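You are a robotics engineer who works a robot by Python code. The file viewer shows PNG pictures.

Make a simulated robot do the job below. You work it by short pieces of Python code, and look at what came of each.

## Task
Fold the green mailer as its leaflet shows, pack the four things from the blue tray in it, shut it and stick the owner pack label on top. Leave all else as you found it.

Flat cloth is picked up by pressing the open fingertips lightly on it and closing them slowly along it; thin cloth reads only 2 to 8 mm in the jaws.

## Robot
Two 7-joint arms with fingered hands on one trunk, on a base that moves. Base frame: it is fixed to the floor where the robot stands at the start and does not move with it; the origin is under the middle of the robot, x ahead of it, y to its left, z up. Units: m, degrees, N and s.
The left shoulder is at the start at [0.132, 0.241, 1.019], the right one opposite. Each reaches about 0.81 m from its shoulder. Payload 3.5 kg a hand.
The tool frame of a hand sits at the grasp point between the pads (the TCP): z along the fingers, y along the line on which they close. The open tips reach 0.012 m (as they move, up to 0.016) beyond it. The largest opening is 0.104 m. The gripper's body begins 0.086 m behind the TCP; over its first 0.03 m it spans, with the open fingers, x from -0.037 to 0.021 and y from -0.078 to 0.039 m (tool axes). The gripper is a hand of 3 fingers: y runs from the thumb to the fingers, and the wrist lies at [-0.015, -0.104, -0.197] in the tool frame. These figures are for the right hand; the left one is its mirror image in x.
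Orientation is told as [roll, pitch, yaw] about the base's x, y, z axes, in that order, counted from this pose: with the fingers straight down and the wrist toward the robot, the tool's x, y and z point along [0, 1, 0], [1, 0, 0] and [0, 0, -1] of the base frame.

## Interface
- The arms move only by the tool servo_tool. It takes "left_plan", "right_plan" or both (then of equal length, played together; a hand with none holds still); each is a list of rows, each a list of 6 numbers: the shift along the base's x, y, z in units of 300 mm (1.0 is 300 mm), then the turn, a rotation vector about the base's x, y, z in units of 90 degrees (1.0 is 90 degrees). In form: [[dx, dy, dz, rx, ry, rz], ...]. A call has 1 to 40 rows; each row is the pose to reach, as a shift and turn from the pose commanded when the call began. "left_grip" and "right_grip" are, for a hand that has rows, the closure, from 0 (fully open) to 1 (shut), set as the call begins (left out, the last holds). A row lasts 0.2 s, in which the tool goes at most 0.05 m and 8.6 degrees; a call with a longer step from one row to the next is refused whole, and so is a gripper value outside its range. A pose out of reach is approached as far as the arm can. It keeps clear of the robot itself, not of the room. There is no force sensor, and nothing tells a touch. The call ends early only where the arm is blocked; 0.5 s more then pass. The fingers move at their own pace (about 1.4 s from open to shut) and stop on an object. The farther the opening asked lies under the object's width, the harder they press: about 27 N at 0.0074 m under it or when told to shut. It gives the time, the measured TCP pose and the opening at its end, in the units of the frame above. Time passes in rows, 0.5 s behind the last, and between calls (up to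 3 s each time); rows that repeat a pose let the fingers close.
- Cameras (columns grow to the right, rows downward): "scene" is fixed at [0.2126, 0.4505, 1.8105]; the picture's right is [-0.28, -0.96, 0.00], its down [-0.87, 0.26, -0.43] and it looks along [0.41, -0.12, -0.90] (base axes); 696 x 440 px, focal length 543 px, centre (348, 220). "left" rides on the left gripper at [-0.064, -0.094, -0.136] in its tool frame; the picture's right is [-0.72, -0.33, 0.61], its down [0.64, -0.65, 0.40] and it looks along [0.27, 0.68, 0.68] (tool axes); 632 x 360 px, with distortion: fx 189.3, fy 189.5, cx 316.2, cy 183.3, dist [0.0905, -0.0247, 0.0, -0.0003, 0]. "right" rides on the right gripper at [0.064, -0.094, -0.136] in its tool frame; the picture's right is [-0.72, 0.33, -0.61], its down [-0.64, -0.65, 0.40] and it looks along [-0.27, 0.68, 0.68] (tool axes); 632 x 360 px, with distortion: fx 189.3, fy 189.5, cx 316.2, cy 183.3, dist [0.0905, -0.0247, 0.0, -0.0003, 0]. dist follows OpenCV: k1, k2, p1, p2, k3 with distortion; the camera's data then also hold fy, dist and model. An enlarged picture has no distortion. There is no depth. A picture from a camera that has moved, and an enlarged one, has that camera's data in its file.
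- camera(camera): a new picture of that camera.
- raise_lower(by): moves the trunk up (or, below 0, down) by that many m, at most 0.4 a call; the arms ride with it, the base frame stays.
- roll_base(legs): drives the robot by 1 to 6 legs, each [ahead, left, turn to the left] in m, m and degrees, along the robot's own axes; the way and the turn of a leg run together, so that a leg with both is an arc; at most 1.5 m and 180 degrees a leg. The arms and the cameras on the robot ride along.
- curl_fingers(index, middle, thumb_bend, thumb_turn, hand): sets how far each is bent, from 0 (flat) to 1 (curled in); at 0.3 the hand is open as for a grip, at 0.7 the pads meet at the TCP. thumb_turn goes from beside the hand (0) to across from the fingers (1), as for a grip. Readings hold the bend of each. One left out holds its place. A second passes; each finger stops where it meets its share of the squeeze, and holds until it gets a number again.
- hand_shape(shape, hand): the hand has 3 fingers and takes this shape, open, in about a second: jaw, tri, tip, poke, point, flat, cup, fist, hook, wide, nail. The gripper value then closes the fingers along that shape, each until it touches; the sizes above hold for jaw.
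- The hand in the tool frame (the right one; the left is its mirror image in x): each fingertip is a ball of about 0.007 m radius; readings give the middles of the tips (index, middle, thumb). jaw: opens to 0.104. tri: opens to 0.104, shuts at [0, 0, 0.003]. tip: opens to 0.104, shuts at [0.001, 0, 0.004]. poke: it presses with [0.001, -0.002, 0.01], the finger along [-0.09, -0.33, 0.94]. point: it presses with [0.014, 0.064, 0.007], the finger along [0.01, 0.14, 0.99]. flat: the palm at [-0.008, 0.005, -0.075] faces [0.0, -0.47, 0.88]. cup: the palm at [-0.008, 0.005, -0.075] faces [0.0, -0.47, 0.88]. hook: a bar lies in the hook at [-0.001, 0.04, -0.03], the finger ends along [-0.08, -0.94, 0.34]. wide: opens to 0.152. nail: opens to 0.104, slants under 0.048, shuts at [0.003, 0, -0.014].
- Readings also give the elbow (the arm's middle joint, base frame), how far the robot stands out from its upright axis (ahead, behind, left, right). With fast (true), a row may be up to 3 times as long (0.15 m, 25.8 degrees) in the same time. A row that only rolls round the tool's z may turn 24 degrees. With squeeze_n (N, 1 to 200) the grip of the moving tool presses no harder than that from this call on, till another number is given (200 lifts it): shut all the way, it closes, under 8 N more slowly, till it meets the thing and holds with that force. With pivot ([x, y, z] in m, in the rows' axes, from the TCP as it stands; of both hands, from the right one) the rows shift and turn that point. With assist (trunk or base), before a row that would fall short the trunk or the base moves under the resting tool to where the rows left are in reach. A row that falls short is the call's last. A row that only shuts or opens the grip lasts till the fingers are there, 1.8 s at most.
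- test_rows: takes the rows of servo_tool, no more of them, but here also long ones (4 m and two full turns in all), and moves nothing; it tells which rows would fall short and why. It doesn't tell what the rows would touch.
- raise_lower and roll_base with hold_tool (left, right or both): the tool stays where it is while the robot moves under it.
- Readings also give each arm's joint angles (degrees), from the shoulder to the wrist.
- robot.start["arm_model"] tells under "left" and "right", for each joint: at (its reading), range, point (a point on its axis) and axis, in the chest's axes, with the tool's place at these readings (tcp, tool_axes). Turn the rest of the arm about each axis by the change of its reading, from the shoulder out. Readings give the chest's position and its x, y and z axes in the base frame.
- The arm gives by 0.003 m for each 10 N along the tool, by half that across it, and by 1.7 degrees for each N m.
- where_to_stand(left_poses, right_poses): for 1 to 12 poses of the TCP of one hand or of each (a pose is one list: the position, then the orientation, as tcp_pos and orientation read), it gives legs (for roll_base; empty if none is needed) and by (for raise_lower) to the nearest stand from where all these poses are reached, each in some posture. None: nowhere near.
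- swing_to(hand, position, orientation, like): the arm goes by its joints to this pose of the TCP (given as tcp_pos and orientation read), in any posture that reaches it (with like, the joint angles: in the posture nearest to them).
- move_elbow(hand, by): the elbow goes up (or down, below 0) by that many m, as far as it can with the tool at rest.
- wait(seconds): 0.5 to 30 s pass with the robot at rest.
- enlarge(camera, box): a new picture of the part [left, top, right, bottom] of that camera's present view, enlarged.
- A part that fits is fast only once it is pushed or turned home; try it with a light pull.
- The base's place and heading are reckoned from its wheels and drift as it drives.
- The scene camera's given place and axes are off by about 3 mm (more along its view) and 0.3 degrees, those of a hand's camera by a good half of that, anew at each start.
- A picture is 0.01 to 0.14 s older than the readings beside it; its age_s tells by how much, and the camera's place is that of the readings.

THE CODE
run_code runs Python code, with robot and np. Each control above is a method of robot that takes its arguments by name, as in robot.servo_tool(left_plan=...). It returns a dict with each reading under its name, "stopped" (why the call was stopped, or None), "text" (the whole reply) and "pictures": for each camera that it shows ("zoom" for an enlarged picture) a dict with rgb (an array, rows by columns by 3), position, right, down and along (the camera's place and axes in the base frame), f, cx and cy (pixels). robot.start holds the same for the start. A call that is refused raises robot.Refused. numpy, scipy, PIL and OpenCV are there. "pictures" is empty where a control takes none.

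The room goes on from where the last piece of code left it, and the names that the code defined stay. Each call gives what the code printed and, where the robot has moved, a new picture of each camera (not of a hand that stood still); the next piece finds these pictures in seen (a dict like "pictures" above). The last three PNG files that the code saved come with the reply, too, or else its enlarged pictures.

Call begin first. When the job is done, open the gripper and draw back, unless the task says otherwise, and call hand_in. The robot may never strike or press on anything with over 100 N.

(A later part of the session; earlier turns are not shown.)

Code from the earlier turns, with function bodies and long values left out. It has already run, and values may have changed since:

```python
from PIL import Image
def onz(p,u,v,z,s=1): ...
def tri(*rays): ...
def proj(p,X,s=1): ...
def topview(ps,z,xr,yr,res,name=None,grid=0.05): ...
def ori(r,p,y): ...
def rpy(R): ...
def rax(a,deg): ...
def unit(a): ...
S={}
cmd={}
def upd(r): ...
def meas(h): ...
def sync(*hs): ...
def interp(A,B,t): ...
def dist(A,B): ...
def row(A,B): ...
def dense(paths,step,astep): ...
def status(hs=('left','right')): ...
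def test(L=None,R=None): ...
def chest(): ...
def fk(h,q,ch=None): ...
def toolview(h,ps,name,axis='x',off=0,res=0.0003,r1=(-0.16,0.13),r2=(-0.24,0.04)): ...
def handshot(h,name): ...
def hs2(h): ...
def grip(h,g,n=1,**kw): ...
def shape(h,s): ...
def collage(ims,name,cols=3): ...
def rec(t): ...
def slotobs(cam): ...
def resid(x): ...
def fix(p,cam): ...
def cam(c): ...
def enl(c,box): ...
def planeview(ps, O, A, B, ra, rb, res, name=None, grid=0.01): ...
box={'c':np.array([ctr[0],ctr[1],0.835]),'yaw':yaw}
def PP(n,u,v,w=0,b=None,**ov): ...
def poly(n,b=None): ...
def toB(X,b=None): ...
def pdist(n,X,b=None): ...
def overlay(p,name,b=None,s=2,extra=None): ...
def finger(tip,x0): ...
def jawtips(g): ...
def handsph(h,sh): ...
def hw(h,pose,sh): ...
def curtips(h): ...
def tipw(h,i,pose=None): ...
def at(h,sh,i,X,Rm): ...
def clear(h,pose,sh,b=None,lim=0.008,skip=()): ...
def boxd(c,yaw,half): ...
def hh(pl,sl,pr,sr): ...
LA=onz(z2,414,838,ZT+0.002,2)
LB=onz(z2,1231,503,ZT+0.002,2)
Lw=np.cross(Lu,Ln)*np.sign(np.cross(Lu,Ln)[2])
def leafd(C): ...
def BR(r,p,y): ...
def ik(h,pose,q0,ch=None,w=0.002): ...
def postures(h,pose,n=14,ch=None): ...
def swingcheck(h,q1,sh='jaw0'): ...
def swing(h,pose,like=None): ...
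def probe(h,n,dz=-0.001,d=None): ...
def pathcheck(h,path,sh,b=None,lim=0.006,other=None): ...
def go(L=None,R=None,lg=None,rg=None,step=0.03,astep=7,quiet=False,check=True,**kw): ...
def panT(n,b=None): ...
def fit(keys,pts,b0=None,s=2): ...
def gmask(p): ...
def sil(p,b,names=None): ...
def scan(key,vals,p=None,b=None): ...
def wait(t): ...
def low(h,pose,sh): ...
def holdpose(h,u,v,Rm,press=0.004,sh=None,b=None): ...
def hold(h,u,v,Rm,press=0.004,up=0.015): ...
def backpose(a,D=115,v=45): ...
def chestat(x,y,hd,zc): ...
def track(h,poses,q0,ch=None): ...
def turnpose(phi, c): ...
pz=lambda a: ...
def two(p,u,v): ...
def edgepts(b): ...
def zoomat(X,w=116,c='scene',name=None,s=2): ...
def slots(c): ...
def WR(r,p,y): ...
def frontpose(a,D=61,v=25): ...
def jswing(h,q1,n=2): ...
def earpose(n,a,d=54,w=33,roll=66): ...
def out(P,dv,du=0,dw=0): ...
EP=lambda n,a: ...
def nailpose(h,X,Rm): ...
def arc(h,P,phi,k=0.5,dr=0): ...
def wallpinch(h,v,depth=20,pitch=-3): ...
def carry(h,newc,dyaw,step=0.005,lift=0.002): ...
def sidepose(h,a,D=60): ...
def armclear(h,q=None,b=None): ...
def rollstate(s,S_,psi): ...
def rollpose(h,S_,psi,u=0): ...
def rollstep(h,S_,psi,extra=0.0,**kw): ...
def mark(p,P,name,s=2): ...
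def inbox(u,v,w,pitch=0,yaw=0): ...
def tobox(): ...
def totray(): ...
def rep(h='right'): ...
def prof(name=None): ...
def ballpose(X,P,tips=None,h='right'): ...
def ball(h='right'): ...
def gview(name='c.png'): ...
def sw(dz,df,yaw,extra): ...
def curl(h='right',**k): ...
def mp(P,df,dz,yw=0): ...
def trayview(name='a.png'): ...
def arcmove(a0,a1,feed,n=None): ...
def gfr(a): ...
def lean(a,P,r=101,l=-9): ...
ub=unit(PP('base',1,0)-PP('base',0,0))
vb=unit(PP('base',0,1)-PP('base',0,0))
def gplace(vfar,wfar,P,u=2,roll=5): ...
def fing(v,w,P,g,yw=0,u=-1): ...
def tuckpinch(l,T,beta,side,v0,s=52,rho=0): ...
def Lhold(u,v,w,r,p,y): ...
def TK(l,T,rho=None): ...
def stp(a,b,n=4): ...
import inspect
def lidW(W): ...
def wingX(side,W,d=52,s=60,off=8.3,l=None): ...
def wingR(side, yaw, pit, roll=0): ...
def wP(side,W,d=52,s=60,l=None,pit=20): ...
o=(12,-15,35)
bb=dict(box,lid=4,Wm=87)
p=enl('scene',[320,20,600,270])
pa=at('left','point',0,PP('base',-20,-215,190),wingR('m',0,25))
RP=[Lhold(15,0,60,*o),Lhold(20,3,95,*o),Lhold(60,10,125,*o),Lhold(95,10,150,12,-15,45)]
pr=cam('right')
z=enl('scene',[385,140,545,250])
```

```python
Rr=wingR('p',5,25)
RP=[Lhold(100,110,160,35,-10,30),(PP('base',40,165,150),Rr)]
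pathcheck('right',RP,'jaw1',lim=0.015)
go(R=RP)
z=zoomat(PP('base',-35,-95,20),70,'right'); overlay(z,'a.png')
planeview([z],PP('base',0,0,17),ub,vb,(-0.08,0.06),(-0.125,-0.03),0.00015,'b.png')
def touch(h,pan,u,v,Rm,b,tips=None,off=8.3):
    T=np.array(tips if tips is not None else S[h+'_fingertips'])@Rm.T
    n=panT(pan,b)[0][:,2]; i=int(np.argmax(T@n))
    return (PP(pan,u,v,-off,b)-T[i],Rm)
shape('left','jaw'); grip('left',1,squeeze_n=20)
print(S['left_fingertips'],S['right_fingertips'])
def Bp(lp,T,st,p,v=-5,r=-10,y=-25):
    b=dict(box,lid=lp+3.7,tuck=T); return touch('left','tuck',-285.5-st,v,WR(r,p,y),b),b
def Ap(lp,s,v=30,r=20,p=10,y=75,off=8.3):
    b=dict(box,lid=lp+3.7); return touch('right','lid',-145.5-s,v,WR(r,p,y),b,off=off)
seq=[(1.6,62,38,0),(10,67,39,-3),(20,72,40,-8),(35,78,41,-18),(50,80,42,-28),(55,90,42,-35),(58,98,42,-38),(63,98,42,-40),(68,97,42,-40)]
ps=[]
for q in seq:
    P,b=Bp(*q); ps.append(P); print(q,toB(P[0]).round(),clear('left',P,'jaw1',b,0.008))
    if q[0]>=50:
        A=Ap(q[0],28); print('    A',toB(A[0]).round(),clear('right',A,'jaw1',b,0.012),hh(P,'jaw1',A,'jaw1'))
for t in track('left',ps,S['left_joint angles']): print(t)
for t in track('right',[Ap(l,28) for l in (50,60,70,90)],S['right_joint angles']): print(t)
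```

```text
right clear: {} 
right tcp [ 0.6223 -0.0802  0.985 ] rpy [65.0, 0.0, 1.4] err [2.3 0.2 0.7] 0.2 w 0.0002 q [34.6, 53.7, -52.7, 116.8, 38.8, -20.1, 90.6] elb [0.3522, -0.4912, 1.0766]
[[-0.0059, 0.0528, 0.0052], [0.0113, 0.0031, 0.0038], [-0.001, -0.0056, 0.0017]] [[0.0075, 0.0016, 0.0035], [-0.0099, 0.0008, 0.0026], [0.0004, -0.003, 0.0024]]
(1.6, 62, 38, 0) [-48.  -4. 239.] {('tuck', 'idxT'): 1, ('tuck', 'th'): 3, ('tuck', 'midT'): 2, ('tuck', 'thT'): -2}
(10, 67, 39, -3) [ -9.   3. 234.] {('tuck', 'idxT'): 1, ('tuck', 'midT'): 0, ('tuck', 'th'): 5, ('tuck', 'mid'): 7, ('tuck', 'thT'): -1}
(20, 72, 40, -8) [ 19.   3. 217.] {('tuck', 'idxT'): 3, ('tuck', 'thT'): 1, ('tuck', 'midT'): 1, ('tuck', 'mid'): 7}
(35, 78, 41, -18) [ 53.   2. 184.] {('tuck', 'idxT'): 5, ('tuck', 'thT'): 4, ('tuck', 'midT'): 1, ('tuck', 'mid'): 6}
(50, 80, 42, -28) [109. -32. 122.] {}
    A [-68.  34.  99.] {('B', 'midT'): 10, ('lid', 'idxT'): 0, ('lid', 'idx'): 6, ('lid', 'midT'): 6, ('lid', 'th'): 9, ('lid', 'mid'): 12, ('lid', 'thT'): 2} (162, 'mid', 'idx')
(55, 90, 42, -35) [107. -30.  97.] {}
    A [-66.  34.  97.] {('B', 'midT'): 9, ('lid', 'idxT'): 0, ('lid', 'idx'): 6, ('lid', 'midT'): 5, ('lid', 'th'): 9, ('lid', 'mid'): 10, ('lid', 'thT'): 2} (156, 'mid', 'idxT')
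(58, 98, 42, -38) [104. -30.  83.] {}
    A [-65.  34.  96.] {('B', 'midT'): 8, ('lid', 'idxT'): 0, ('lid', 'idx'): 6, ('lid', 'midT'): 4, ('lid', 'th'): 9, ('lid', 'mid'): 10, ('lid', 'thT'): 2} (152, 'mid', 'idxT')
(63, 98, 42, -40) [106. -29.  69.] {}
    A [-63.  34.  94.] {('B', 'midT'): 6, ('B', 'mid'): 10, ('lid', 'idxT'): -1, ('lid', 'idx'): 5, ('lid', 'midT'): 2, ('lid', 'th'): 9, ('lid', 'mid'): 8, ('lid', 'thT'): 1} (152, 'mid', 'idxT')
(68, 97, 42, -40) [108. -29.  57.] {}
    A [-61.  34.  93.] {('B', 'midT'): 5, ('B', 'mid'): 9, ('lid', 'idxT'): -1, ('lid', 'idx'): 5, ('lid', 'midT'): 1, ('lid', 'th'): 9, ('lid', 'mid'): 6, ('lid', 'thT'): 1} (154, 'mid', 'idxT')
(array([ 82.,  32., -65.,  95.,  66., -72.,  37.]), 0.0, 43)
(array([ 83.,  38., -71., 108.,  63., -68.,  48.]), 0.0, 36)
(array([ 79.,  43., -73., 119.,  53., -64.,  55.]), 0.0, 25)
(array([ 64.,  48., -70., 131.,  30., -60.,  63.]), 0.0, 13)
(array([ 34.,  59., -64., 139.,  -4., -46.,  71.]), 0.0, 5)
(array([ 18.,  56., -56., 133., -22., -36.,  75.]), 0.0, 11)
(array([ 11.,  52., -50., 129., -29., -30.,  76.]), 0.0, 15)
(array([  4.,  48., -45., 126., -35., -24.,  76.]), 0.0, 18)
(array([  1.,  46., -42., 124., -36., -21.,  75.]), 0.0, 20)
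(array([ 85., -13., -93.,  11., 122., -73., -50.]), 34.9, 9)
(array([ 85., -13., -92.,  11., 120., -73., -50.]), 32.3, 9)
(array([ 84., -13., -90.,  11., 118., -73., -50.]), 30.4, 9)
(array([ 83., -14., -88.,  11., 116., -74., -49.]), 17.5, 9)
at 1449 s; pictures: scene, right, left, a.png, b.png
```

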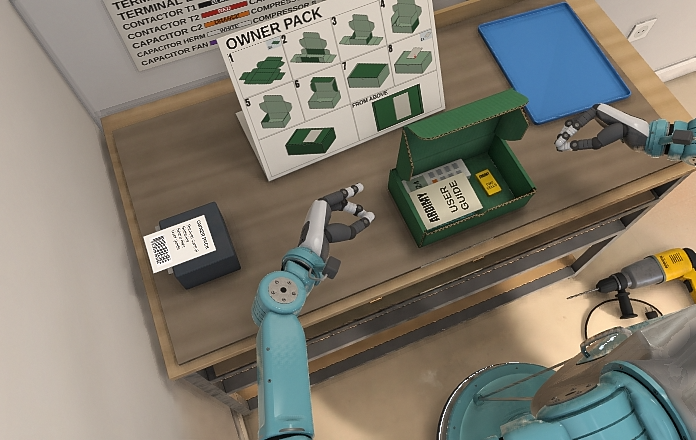

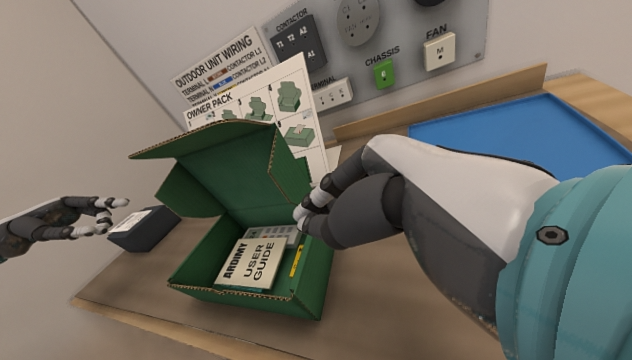

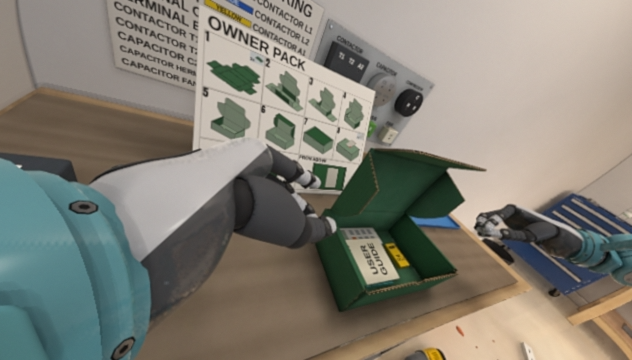

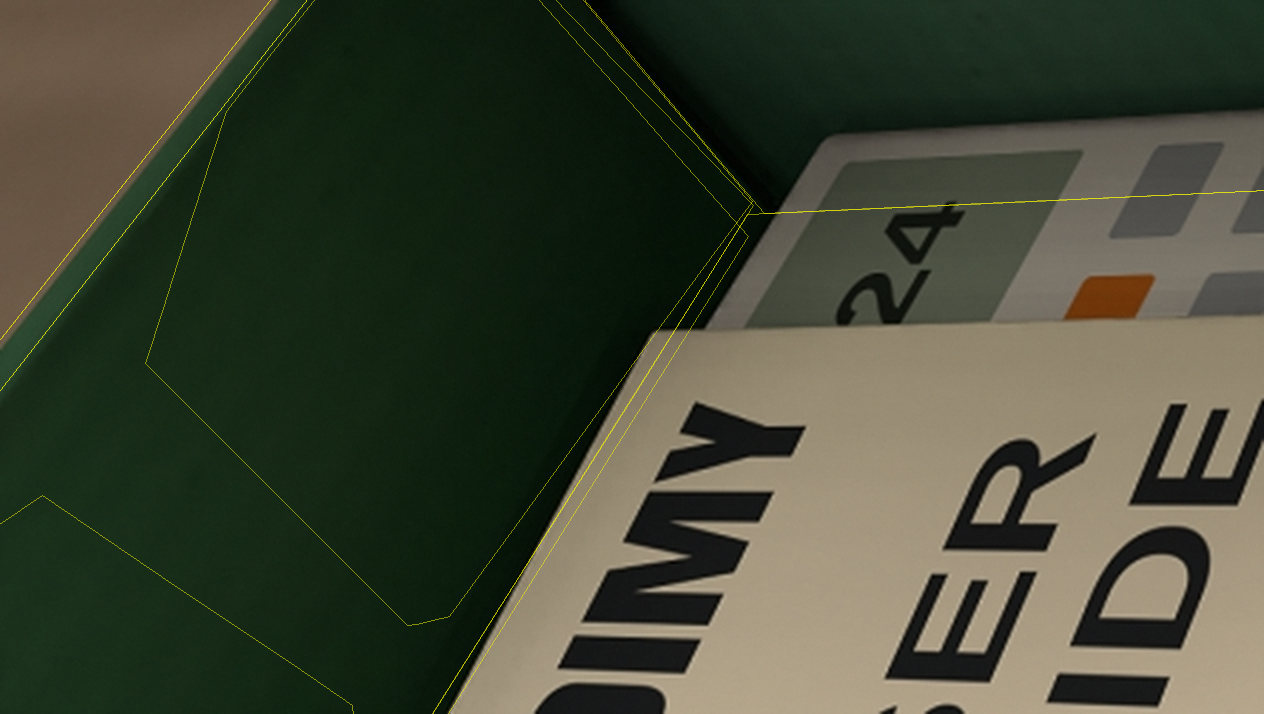

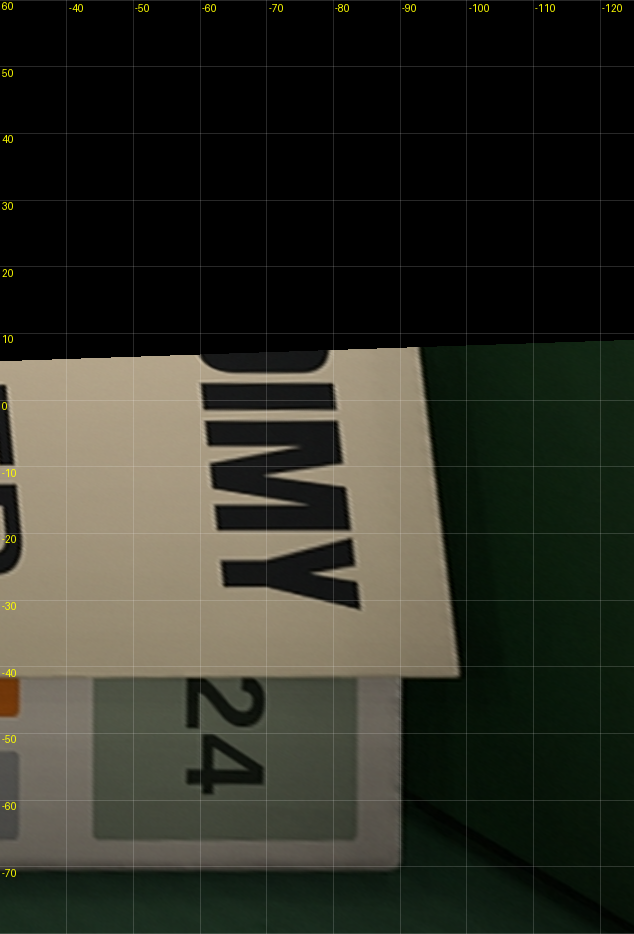

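```python
grip('left',0.3,squeeze_n=20); grip('left',1,squeeze_n=20)
print(S['left_fingertips'],S['right_fingertips'])
def Bp(lp,T,st,p,v=5,r=8,y=15,off=8.3):
    b=dict(box,lid=lp+3.7,tuck=T); return touch('right','tuck',-285.5-st,v,WR(r,p,y),b,off=off),b
def Ap(lp,s,v=-25,r=-20,p=5,y=-50,off=8.3):
    b=dict(box,lid=lp+3.7); return touch('left','lid',-145.5-s,v,WR(r,p,y),b,off=off)
seq=[(1.6,62,38,0),(10,67,39,-3),(20,72,40,-8),(35,78,41,-18),(50,80,42,-28),(55,90,42,-35),(58,98,42,-38),(63,98,42,-40),(68,97,42,-40)]
ps=[]
for q in seq:
    P,b=Bp(*q); ps.append(P); print(q,toB(P[0]).round(),clear('right',P,'jaw1',b,0.008))
    if q[0]>=50:
        A=Ap(q[0],28); print('    A',toB(A[0]).round(),clear('left',A,'jaw1',b,0.012),hh(A,'jaw1',P,'jaw1'))
for t in track('right',ps,S['right_joint angles']): print(t)
for t in track('left',[Ap(l,28) for l in (50,60,70,90)],S['left_joint angles']): print(t)
```

```text
[[-0.0058, 0.0028, 0.0043], [0.0108, 0.0033, 0.0034], [-0.0003, -0.0064, 0.0027]] [[0.0075, 0.0016, 0.0035], [-0.0099, 0.0008, 0.0026], [0.0004, -0.003, 0.0024]]
(1.6, 62, 38, 0) [-46.   5. 240.] {('tuck', 'idxT'): 1, ('tuck', 'th'): 2, ('tuck', 'midT'): 1, ('tuck', 'thT'): -2}
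(10, 67, 39, -3) [-19.   5. 231.] {('tuck', 'idxT'): 0, ('tuck', 'idx'): 7, ('tuck', 'midT'): 0, ('tuck', 'th'): 4, ('tuck', 'mid'): 7, ('tuck', 'thT'): -2}
(20, 72, 40, -8) [ 15.  -4. 216.] {('tuck', 'idxT'): 1, ('tuck', 'idx'): 8, ('tuck', 'midT'): -1, ('tuck', 'th'): 7, ('tuck', 'mid'): 6, ('tuck', 'thT'): 0}
(35, 78, 41, -18) [ 49.  -4. 183.] {('tuck', 'idxT'): 2, ('tuck', 'idx'): 8, ('tuck', 'midT'): -1, ('tuck', 'mid'): 4, ('tuck', 'thT'): 2}
(50, 80, 42, -28) [ 73.  -3. 146.] {('tuck', 'idxT'): 3, ('tuck', 'thT'): 3, ('tuck', 'midT'): -1, ('tuck', 'mid'): 3}
    A [-66. -21. 100.] {('B', 'midT'): 11, ('lid', 'idxT'): 1, ('lid', 'idx'): 8, ('lid', 'midT'): 5, ('lid', 'th'): 4, ('lid', 'mid'): 12, ('lid', 'thT'): 0} (87, 'cam', 'idx')
(55, 90, 42, -35) [ 74.  -3. 127.] {('tuck', 'idxT'): 3, ('tuck', 'idx'): 8, ('tuck', 'midT'): -1, ('tuck', 'mid'): 2, ('tuck', 'thT'): 4}
    A [-64. -21.  98.] {('B', 'midT'): 10, ('lid', 'idxT'): 1, ('lid', 'idx'): 8, ('lid', 'midT'): 3, ('lid', 'th'): 5, ('lid', 'mid'): 10, ('lid', 'thT'): -1} (102, 'cam', 'idx')
(58, 98, 42, -38) [ 72.  -3. 115.] {('tuck', 'idxT'): 3, ('tuck', 'idx'): 7, ('tuck', 'midT'): -1, ('tuck', 'mid'): 1, ('tuck', 'thT'): 5}
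    A [-63. -21.  97.] {('B', 'midT'): 10, ('lid', 'idxT'): 1, ('lid', 'idx'): 8, ('lid', 'midT'): 3, ('lid', 'th'): 5, ('lid', 'mid'): 10, ('lid', 'thT'): -1} (109, 'cam', 'idx')
(63, 98, 42, -40) [ 75.  -3. 102.] {('tuck', 'idxT'): 3, ('tuck', 'idx'): 6, ('tuck', 'midT'): -1, ('tuck', 'mid'): 1, ('tuck', 'thT'): 6}
    A [-61. -21.  95.] {('B', 'midT'): 9, ('lid', 'idxT'): 0, ('lid', 'idx'): 7, ('lid', 'midT'): 1, ('lid', 'th'): 6, ('lid', 'mid'): 8, ('lid', 'thT'): -1} (110, 'th', 'mid')
(68, 97, 42, -40) [77. -3. 90.] {('F', 'thT'): 2, ('F', 'midT'): 8, ('tuck', 'idxT'): 3, ('tuck', 'idx'): 6, ('tuck', 'midT'): -2, ('tuck', 'mid'): 0, ('tuck', 'thT'): 6}
    A [-59. -21.  93.] {('B', 'midT'): 8, ('B', 'mid'): 10, ('lid', 'idxT'): 0, ('lid', 'idx'): 7, ('lid', 'midT'): 0, ('lid', 'th'): 6, ('lid', 'mid'): 7, ('lid', 'thT'): -1} (111, 'th', 'mid')
(array([ 93.,   7., -80.,  81.,  57., -73.,  62.]), 0.0, 30)
(array([ 94.,  11., -85.,  91.,  54., -72.,  71.]), 0.0, 34)
(array([ 92.,  12., -88., 103.,  44., -75.,  83.]), 0.0, 35)
(array([ 81.,  13., -90., 115.,  21., -82.,  90.]), 0.0, 29)
(array([ 63.,  14., -89., 119.,  -6., -84.,  85.]), 0.0, 25)
(array([ 51.,  15., -87., 117., -22., -78.,  82.]), 0.0, 27)
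(array([ 41.,  15., -80., 115., -31., -71.,  77.]), 0.0, 29)
(array([ 33.,  14., -76., 113., -38., -65.,  74.]), 0.0, 31)
(array([ 28.,  13., -72., 111., -41., -61.,  72.]), 0.0, 33)
(array([ 72.,  22., -64.,  56.,  92., -67., -19.]), 0.0, 45)
(array([ 71.,  23., -63.,  58.,  91., -67., -18.]), 0.0, 46)
(array([ 69.,  26., -63.,  66.,  89., -66., -14.]), 0.0, 49)
(array([ 68.,  26., -63.,  67.,  89., -65., -14.]), 0.0, 49)
at 1455 s; pictures: scene, left
```

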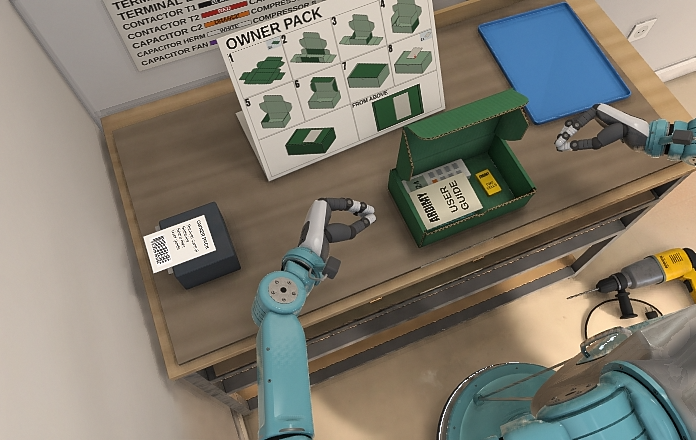

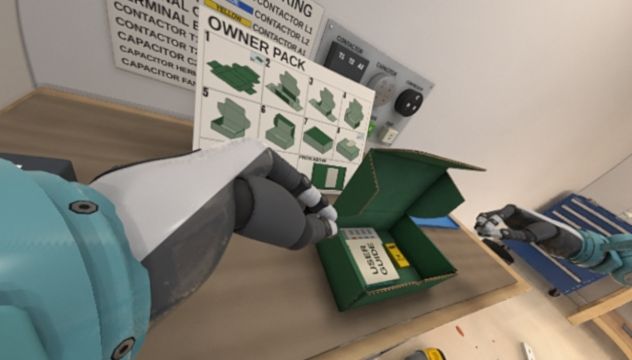

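```python
RT=np.array(S['right_fingertips']); LT=np.array(S['left_fingertips'])
def Bp(lp,T,st,p,v=-2,r=6,y=12,off=8.3):
    b=dict(box,lid=lp+3.7,tuck=T); Rm=WR(r,p,y); Tt=RT@Rm.T; n=panT('tuck',b)[0][:,2]
    P=PP('tuck',-285.5-st,0,-off,b)-Tt[1]; P=P-n*((Tt@n).max()-Tt[1]@n)
    P=P+vb*(v-toB(P)[1])*1e-3
    return (P,Rm),b
P0,b=Bp(1.6,62,34,0)
up=(P0[0]+np.array([0,0,0.025]),P0[1])
RP=[(PP('base',60,165,240),WR(45,-3,10)),(PP('base',0,90,290),WR(20,0,12)),up]
pathcheck('right',RP,'jaw1',lim=0.02,other='jaw1')
go(R=RP)
go(R=P0,step=0.008)
go(R=[Bp(*q)[0] for q in [(6,65,35,-2),(12,68,36,-5),(20,72,38,-10)]],step=0.008)
bb=Bp(20,72,38,-10)[1]
p=enl('scene',[350,60,590,270]); overlay(p,'b.png',bb)
overlay(cam('left'),'c.png',bb)
```

```text
Traceback (most recent call last):
  File "code182", line 10, in <module>
    pathcheck('right',RP,'jaw1',lim=0.02,other='jaw1')
    ~~~~~~~~~^^^^^^^^^^^^^^^^^^^^^^^^^^^^^^^^^^^^^^^^^
  File "code21", line 6, in pathcheck
    for k,v in clear(h,p,sh,b,lim).items(): out[k]=min(out.get(k,99),v)
               ~~~~~^^^^^^^^^^^^^^
  File "code15", line 101, in clear
    for n,f in OBS.items(): ds[n]=f(C)-Rr
                                  ~^^^
  File "code16", line 7, in leafd
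    return np.sqrt(np.maximum(0,np.maximum(-a,a-np.linalg.norm(LB-LA)))**2+np.maximum(0,b-(LT-LA)@Lw)**2+np.maximum(n,0)**2)
                                                                                        ~^~~~~~~~~~~
ValueError: operands could not be broadcast together with shapes (81,) (3,)
at 1455 s; pictures: none, as the robot has not moved
```

```python
LTIPS=LT.copy(); LT=LA+Lw*((1.105-LA[2])/Lw[2]); print(LA,LB,Lw,LT)
pathcheck('right',RP,'jaw1',lim=0.02,other='jaw1')
go(R=RP)
go(R=P0,step=0.008)
go(R=[Bp(*q)[0] for q in [(6,65,35,-2),(12,68,36,-5),(20,72,38,-10)]],step=0.008)
bb=Bp(20,72,38,-10)[1]
p=enl('scene',[350,60,590,270]); overlay(p,'b.png',bb)
overlay(cam('left'),'c.png',bb)
```

```text
[0.7901 0.4449 0.836 ] [0.8574 0.0289 0.836 ] [0.4818 0.0779 0.8728] [0.9386 0.4689 1.105 ]
right clear: {} (222, 'idxT', 'idxT')
right tcp [0.6885 0.0938 1.0997] rpy [5.7, 0.1, 18.5] err [ 3.  -0.9 -0.4] 0.4 w 0.0002 q [95.5, 3.7, -78.3, 77.7, 57.4, -78.6, 62.8] elb [0.5223, -0.2346, 1.2396]
right tcp [0.6882 0.0958 1.075 ] rpy [5.8, 0.0, 18.5] err [ 2.7  1.1 -0.1] 0.4 w 0.0002 q [94.0, 4.5, -80.9, 78.7, 56.2, -75.9, 64.6] elb [0.5229, -0.2364, 1.2321]
right tcp [0.6314 0.0886 1.0499] rpy [6.0, -10.1, 18.3] err [ 2.3 -0.   0.3] 0.1 w 0.0002 q [89.4, 10.1, -85.8, 102.6, 38.8, -80.6, 83.2] elb [0.5237, -0.2676, 1.2036]
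at 1461 s; pictures: scene, right, b.png, c.png
```

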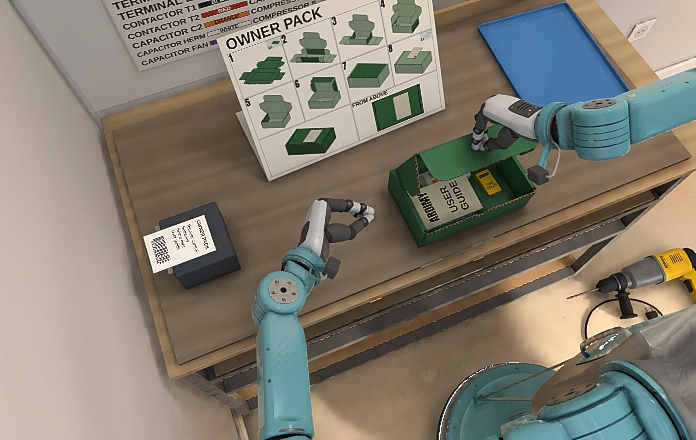

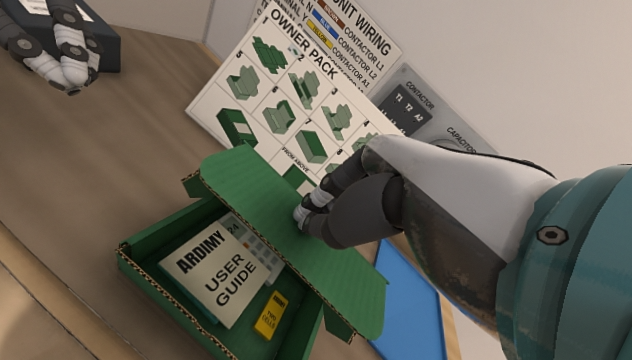

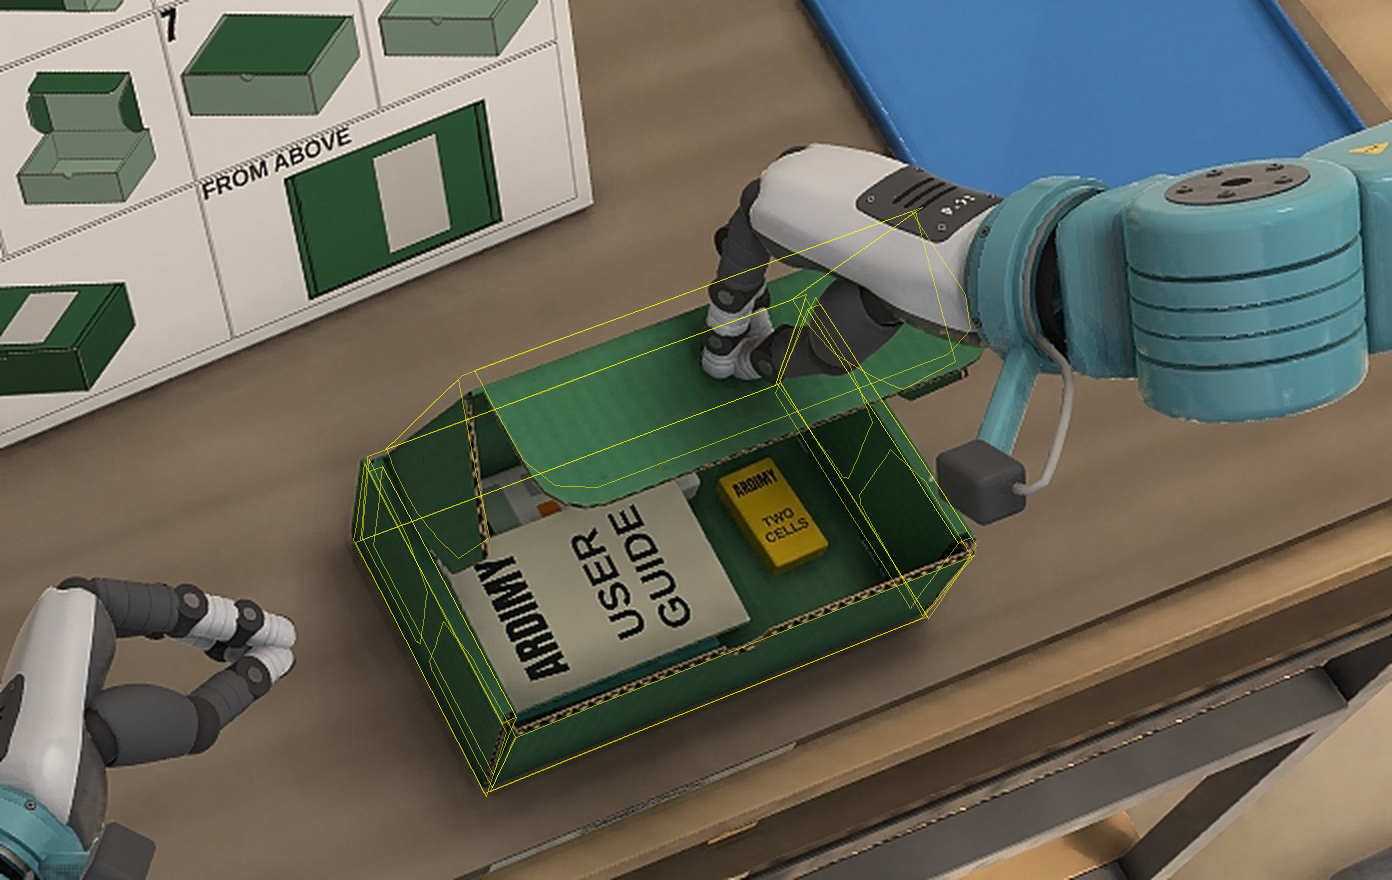

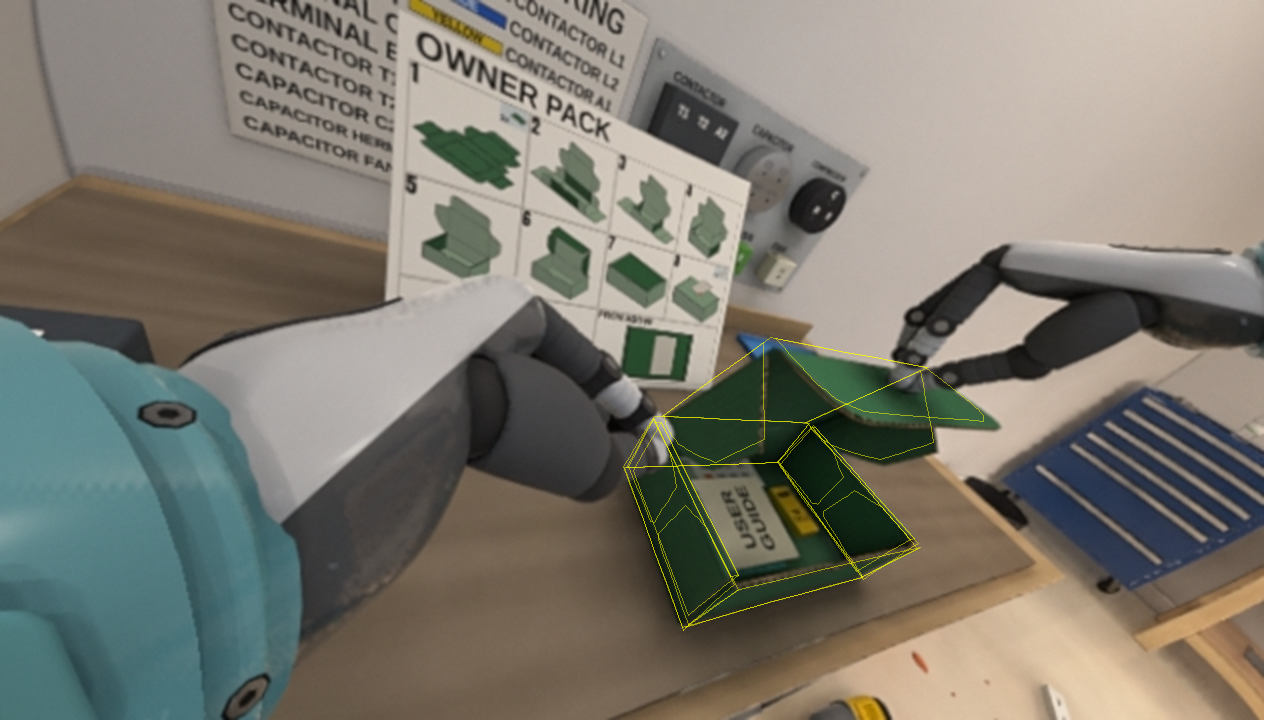

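```python
go(R=[Bp(*q)[0] for q in [(27,74,39,-14),(36,77,41,-20)]],step=0.008)
bb=dict(box,lid=43,tuck=72)
p=enl('scene',[370,100,570,260]); overlay(p,'b.png',bb)
overlay(cam('left'),'c.png',bb)
overlay(cam('right'),'a.png',bb)
```

```text
right tcp [0.5925 0.0841 1.0181] rpy [5.9, -19.9, 18.4] err [ 0.9 -0.4  2.4] 0.2 w 0.0002 q [84.3, 11.0, -93.9, 114.7, 19.9, -86.0, 95.0] elb [0.5169, -0.274, 1.1748]
at 1463 s; pictures: scene, right, b.png, c.png, a.png
```

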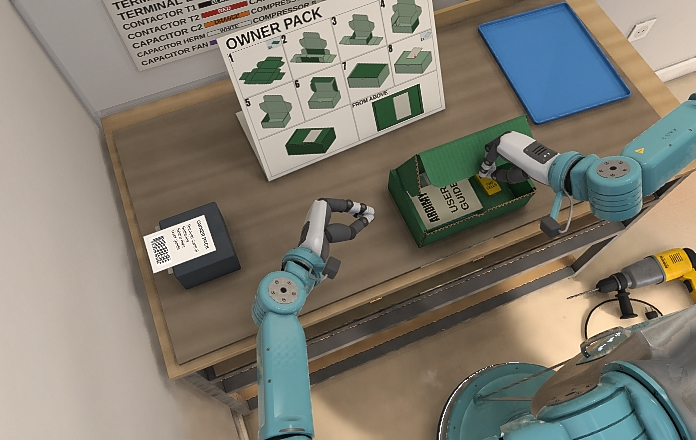

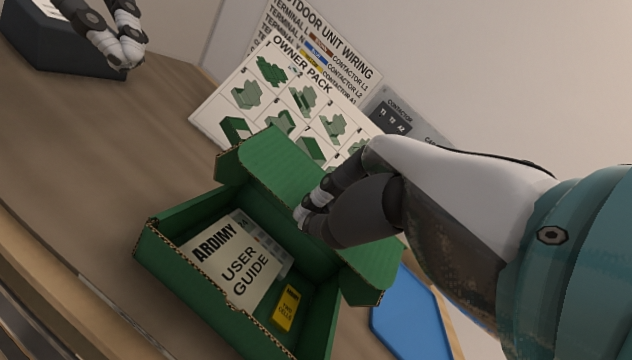

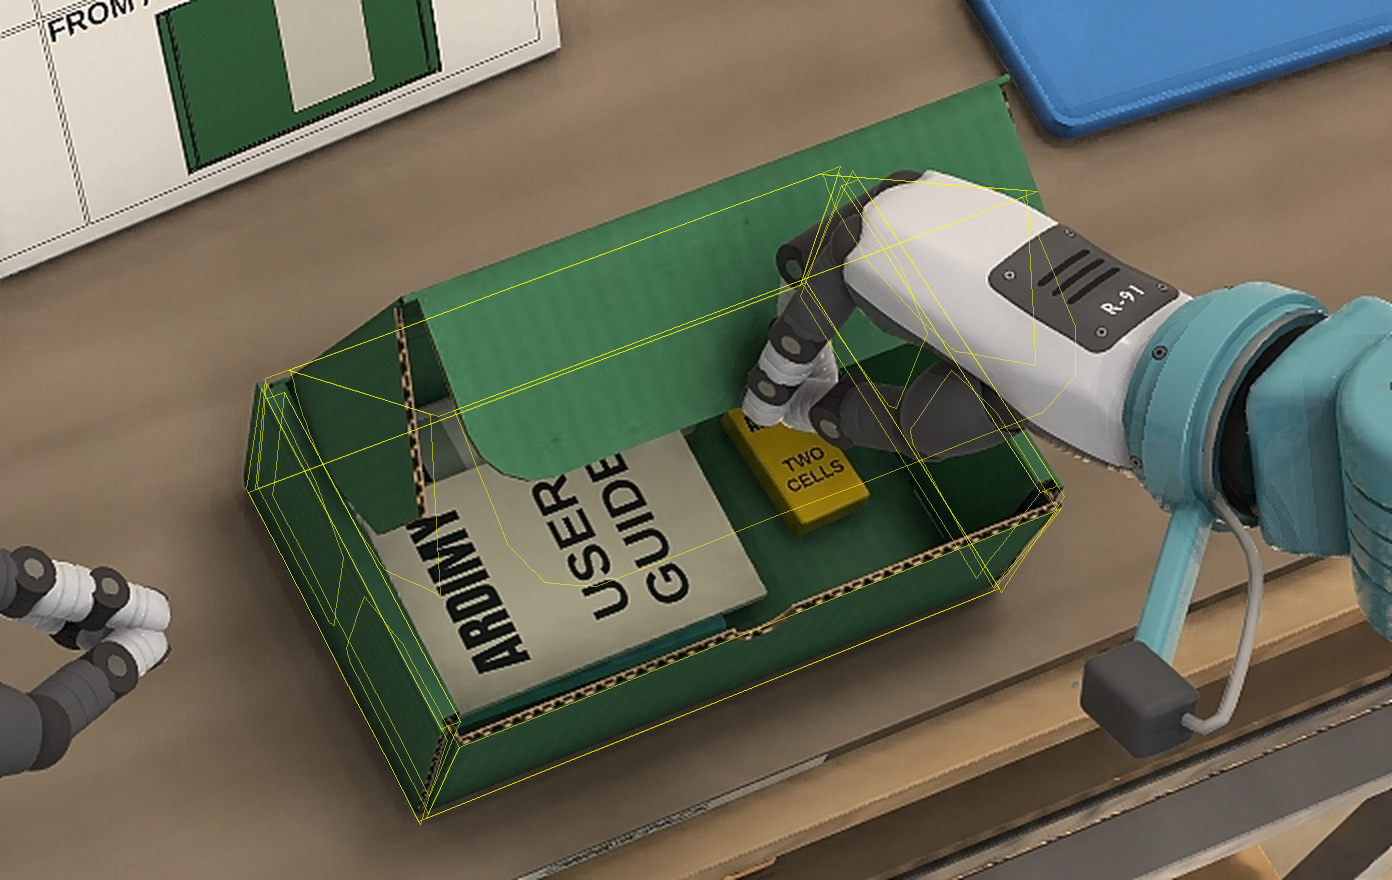

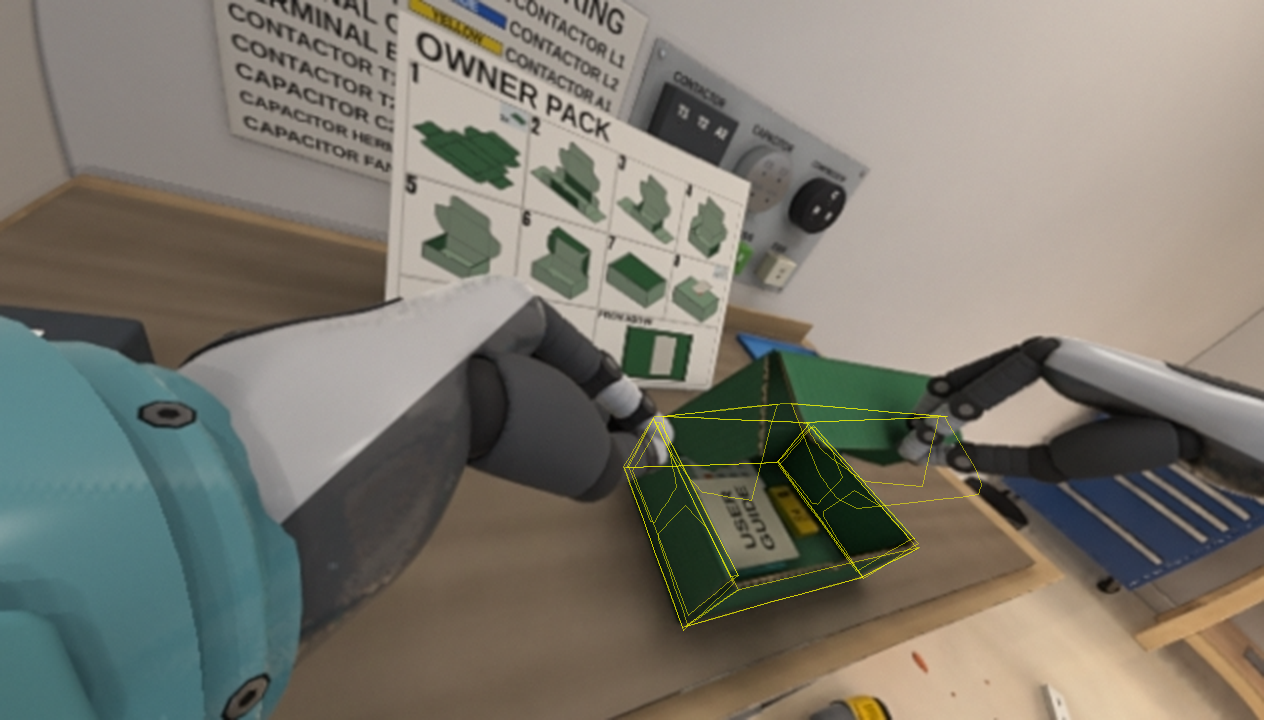

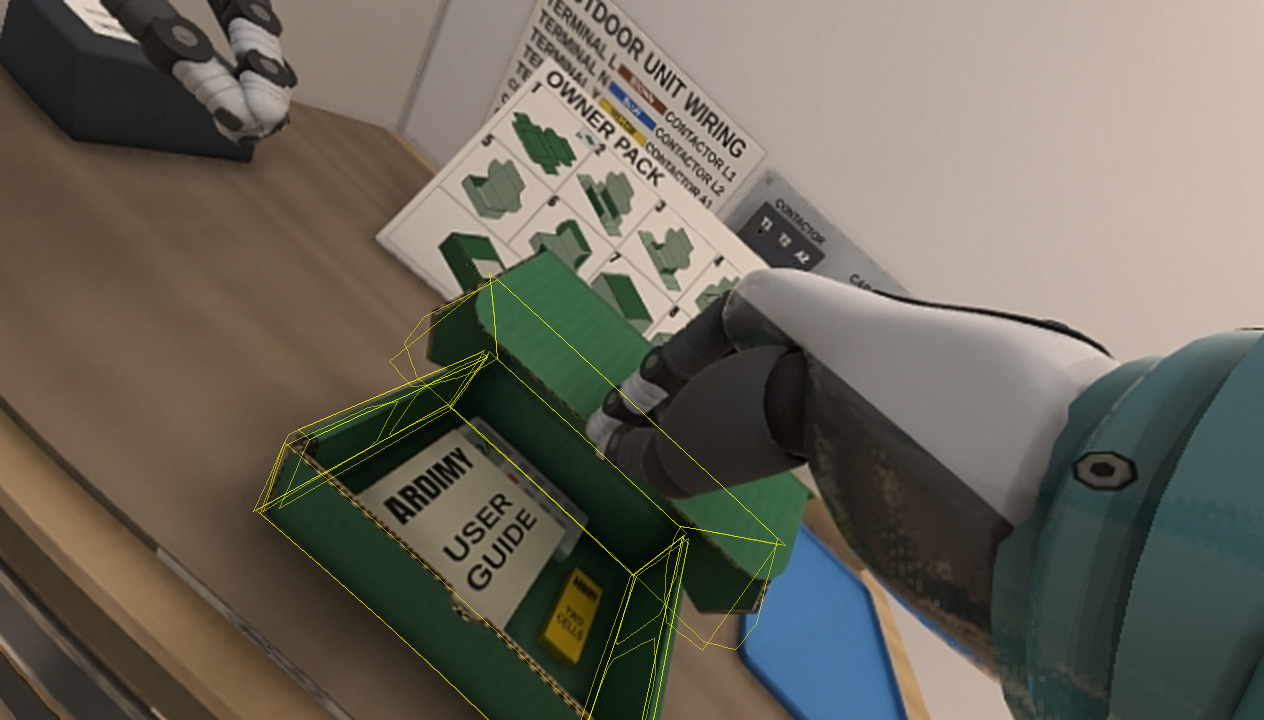

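```python
z1=zoomat(PP('base',-55,-108,78),40,'scene'); z2=zoomat(PP('base',-55,108,78),70,'right'); z3=zoomat(PP('base',-55,-108,78),60,'right'); z4=zoomat(PP('base',-55,108,78),60,'left')
go(R=[Bp(*q)[0] for q in [(27,80,45,-14),(22,70,36,-10)]],step=0.012)
bb=dict(box,lid=28,tuck=70)
def sheet(zs,name,b=None,cols=2):
    ims=[(overlay(z,None,b,s=1) if b else Image.fromarray(np.asarray(z['rgb']).astype(np.uint8))) for z in zs]
    W=max(i.width for i in ims); H=max(i.height for i in ims); out=Image.new('RGB',(W*cols,H*((len(ims)+cols-1)//cols)))
    for k,i in enumerate(ims): out.paste(i,((k%cols)*W,(k//cols)*H))
    out.save(name)
sheet([z1,z2,z3,z4],'a.png')
p=enl('scene',[370,100,570,260]); overlay(p,'b.png',bb)
```

```text
right tcp [0.6295 0.0885 1.049 ] rpy [5.9, -10.0, 18.0] err [3.  0.2 1.1] 0.2 w 0.0002 q [89.9, 10.1, -86.5, 103.2, 39.1, -80.9, 84.2] elb [0.5216, -0.2654, 1.2059]
at 1464 s; pictures: scene, right, a.png, b.png
```

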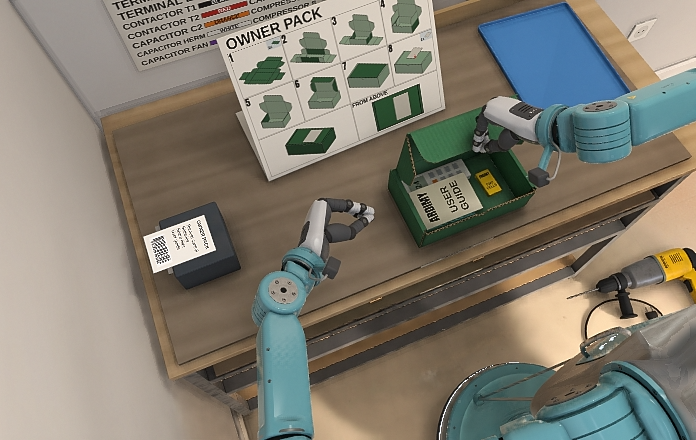

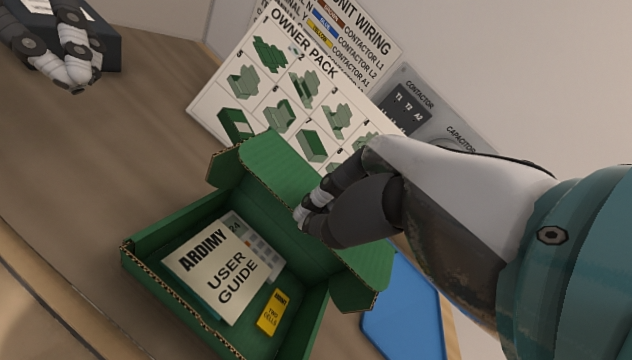

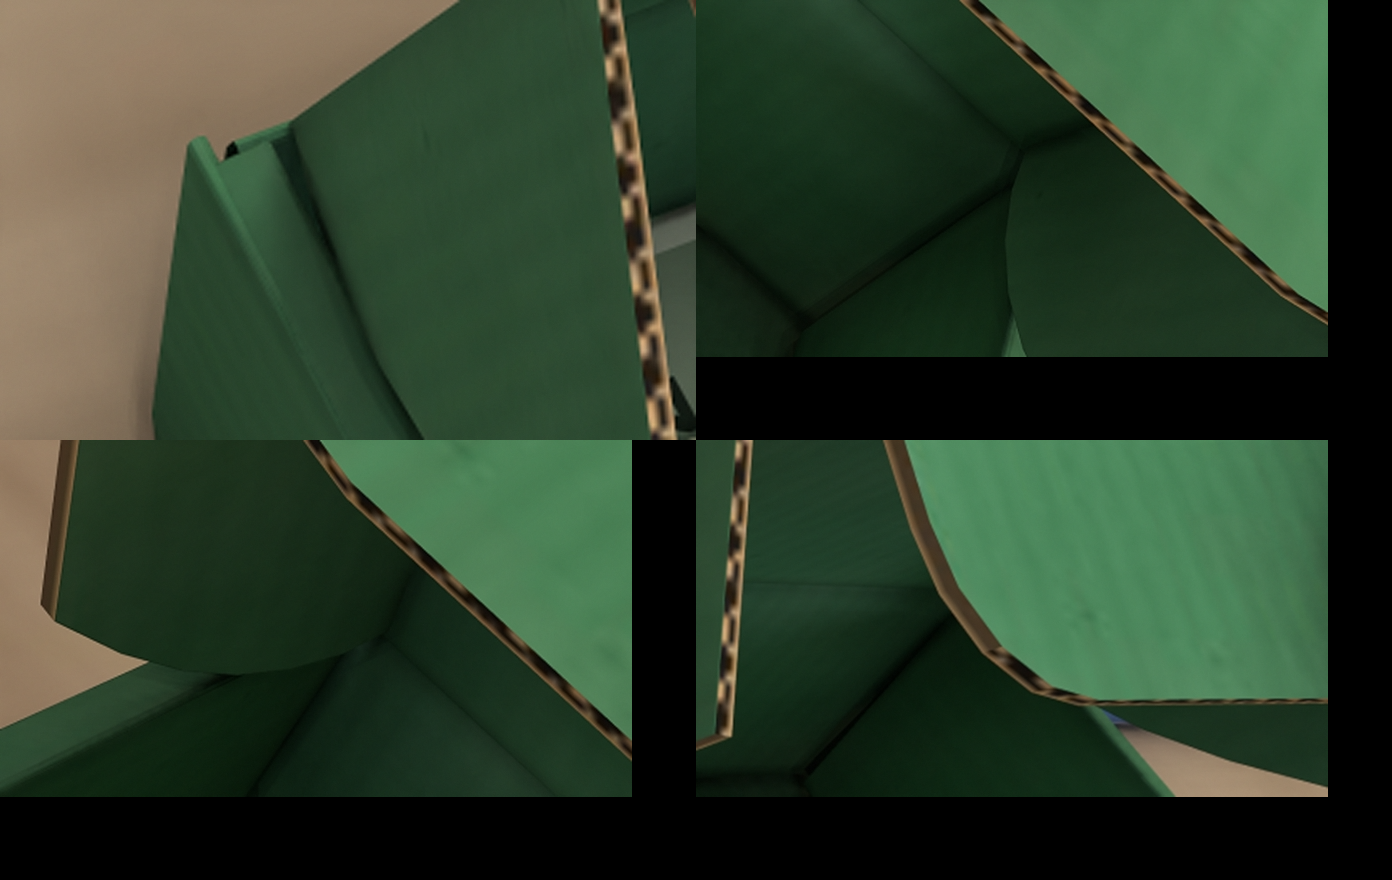

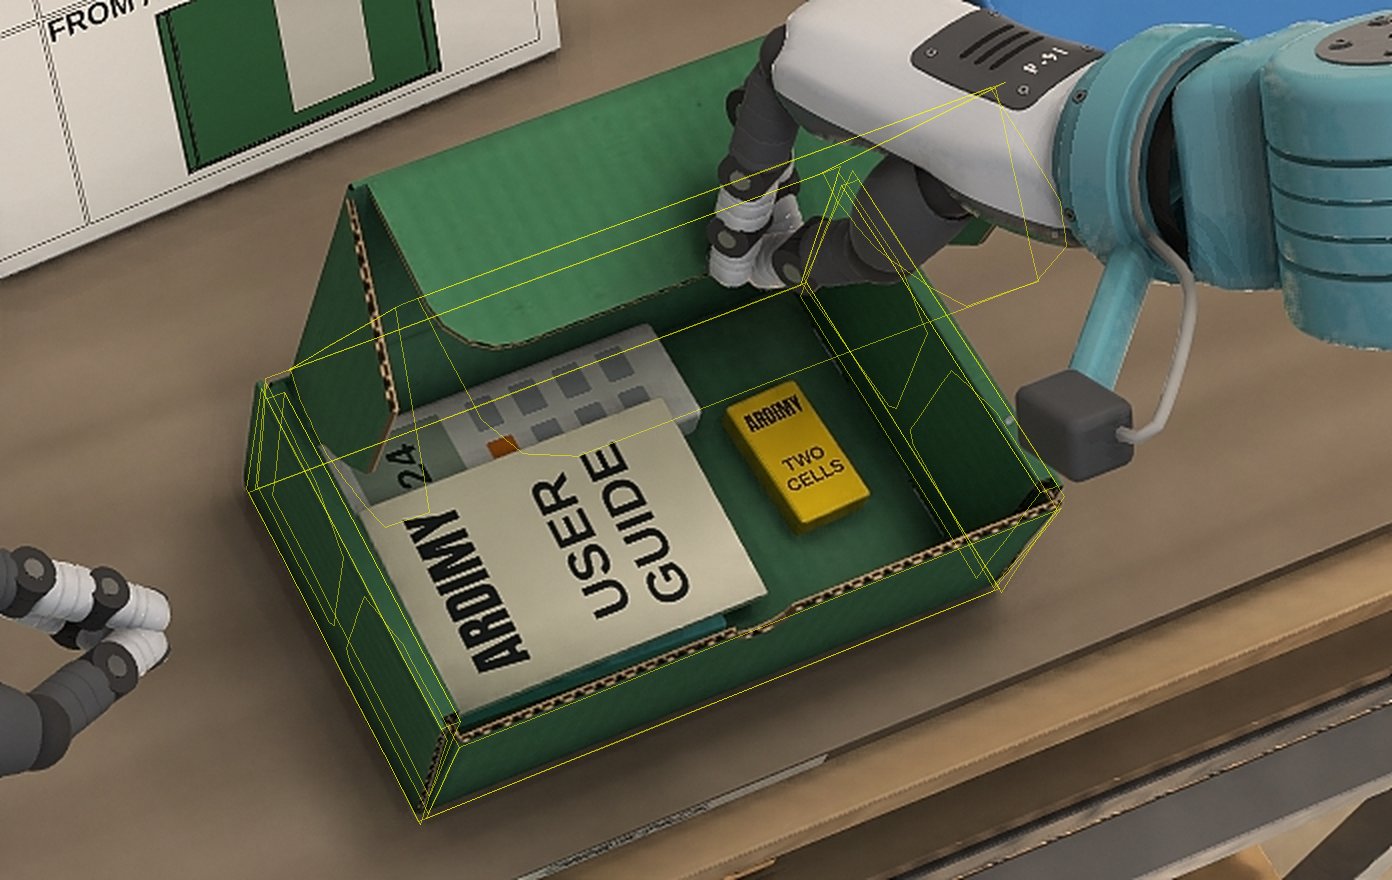

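```python
go(R=[(cmd['right'][0]+ub*0.03+np.array([0,0,0.02]),cmd['right'][1]),(PP('base',70,130,240),WR(30,-20,12))])
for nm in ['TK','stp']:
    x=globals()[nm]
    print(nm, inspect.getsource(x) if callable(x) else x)
bb=dict(box,lid=8,tuck=85)
p=enl('scene',[370,70,570,260]); overlay(p,'b.png',bb)
overlay(cam('left'),'c.png',bb)
```

```text
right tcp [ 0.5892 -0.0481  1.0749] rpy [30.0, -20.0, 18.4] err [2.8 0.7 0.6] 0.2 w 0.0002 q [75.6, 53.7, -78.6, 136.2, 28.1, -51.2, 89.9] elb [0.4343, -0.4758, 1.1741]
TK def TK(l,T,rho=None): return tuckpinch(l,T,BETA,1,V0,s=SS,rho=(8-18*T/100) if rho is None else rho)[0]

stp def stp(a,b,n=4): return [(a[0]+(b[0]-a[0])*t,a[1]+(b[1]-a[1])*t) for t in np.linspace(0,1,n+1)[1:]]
at 1466 s; pictures: scene, right, b.png, c.png
```

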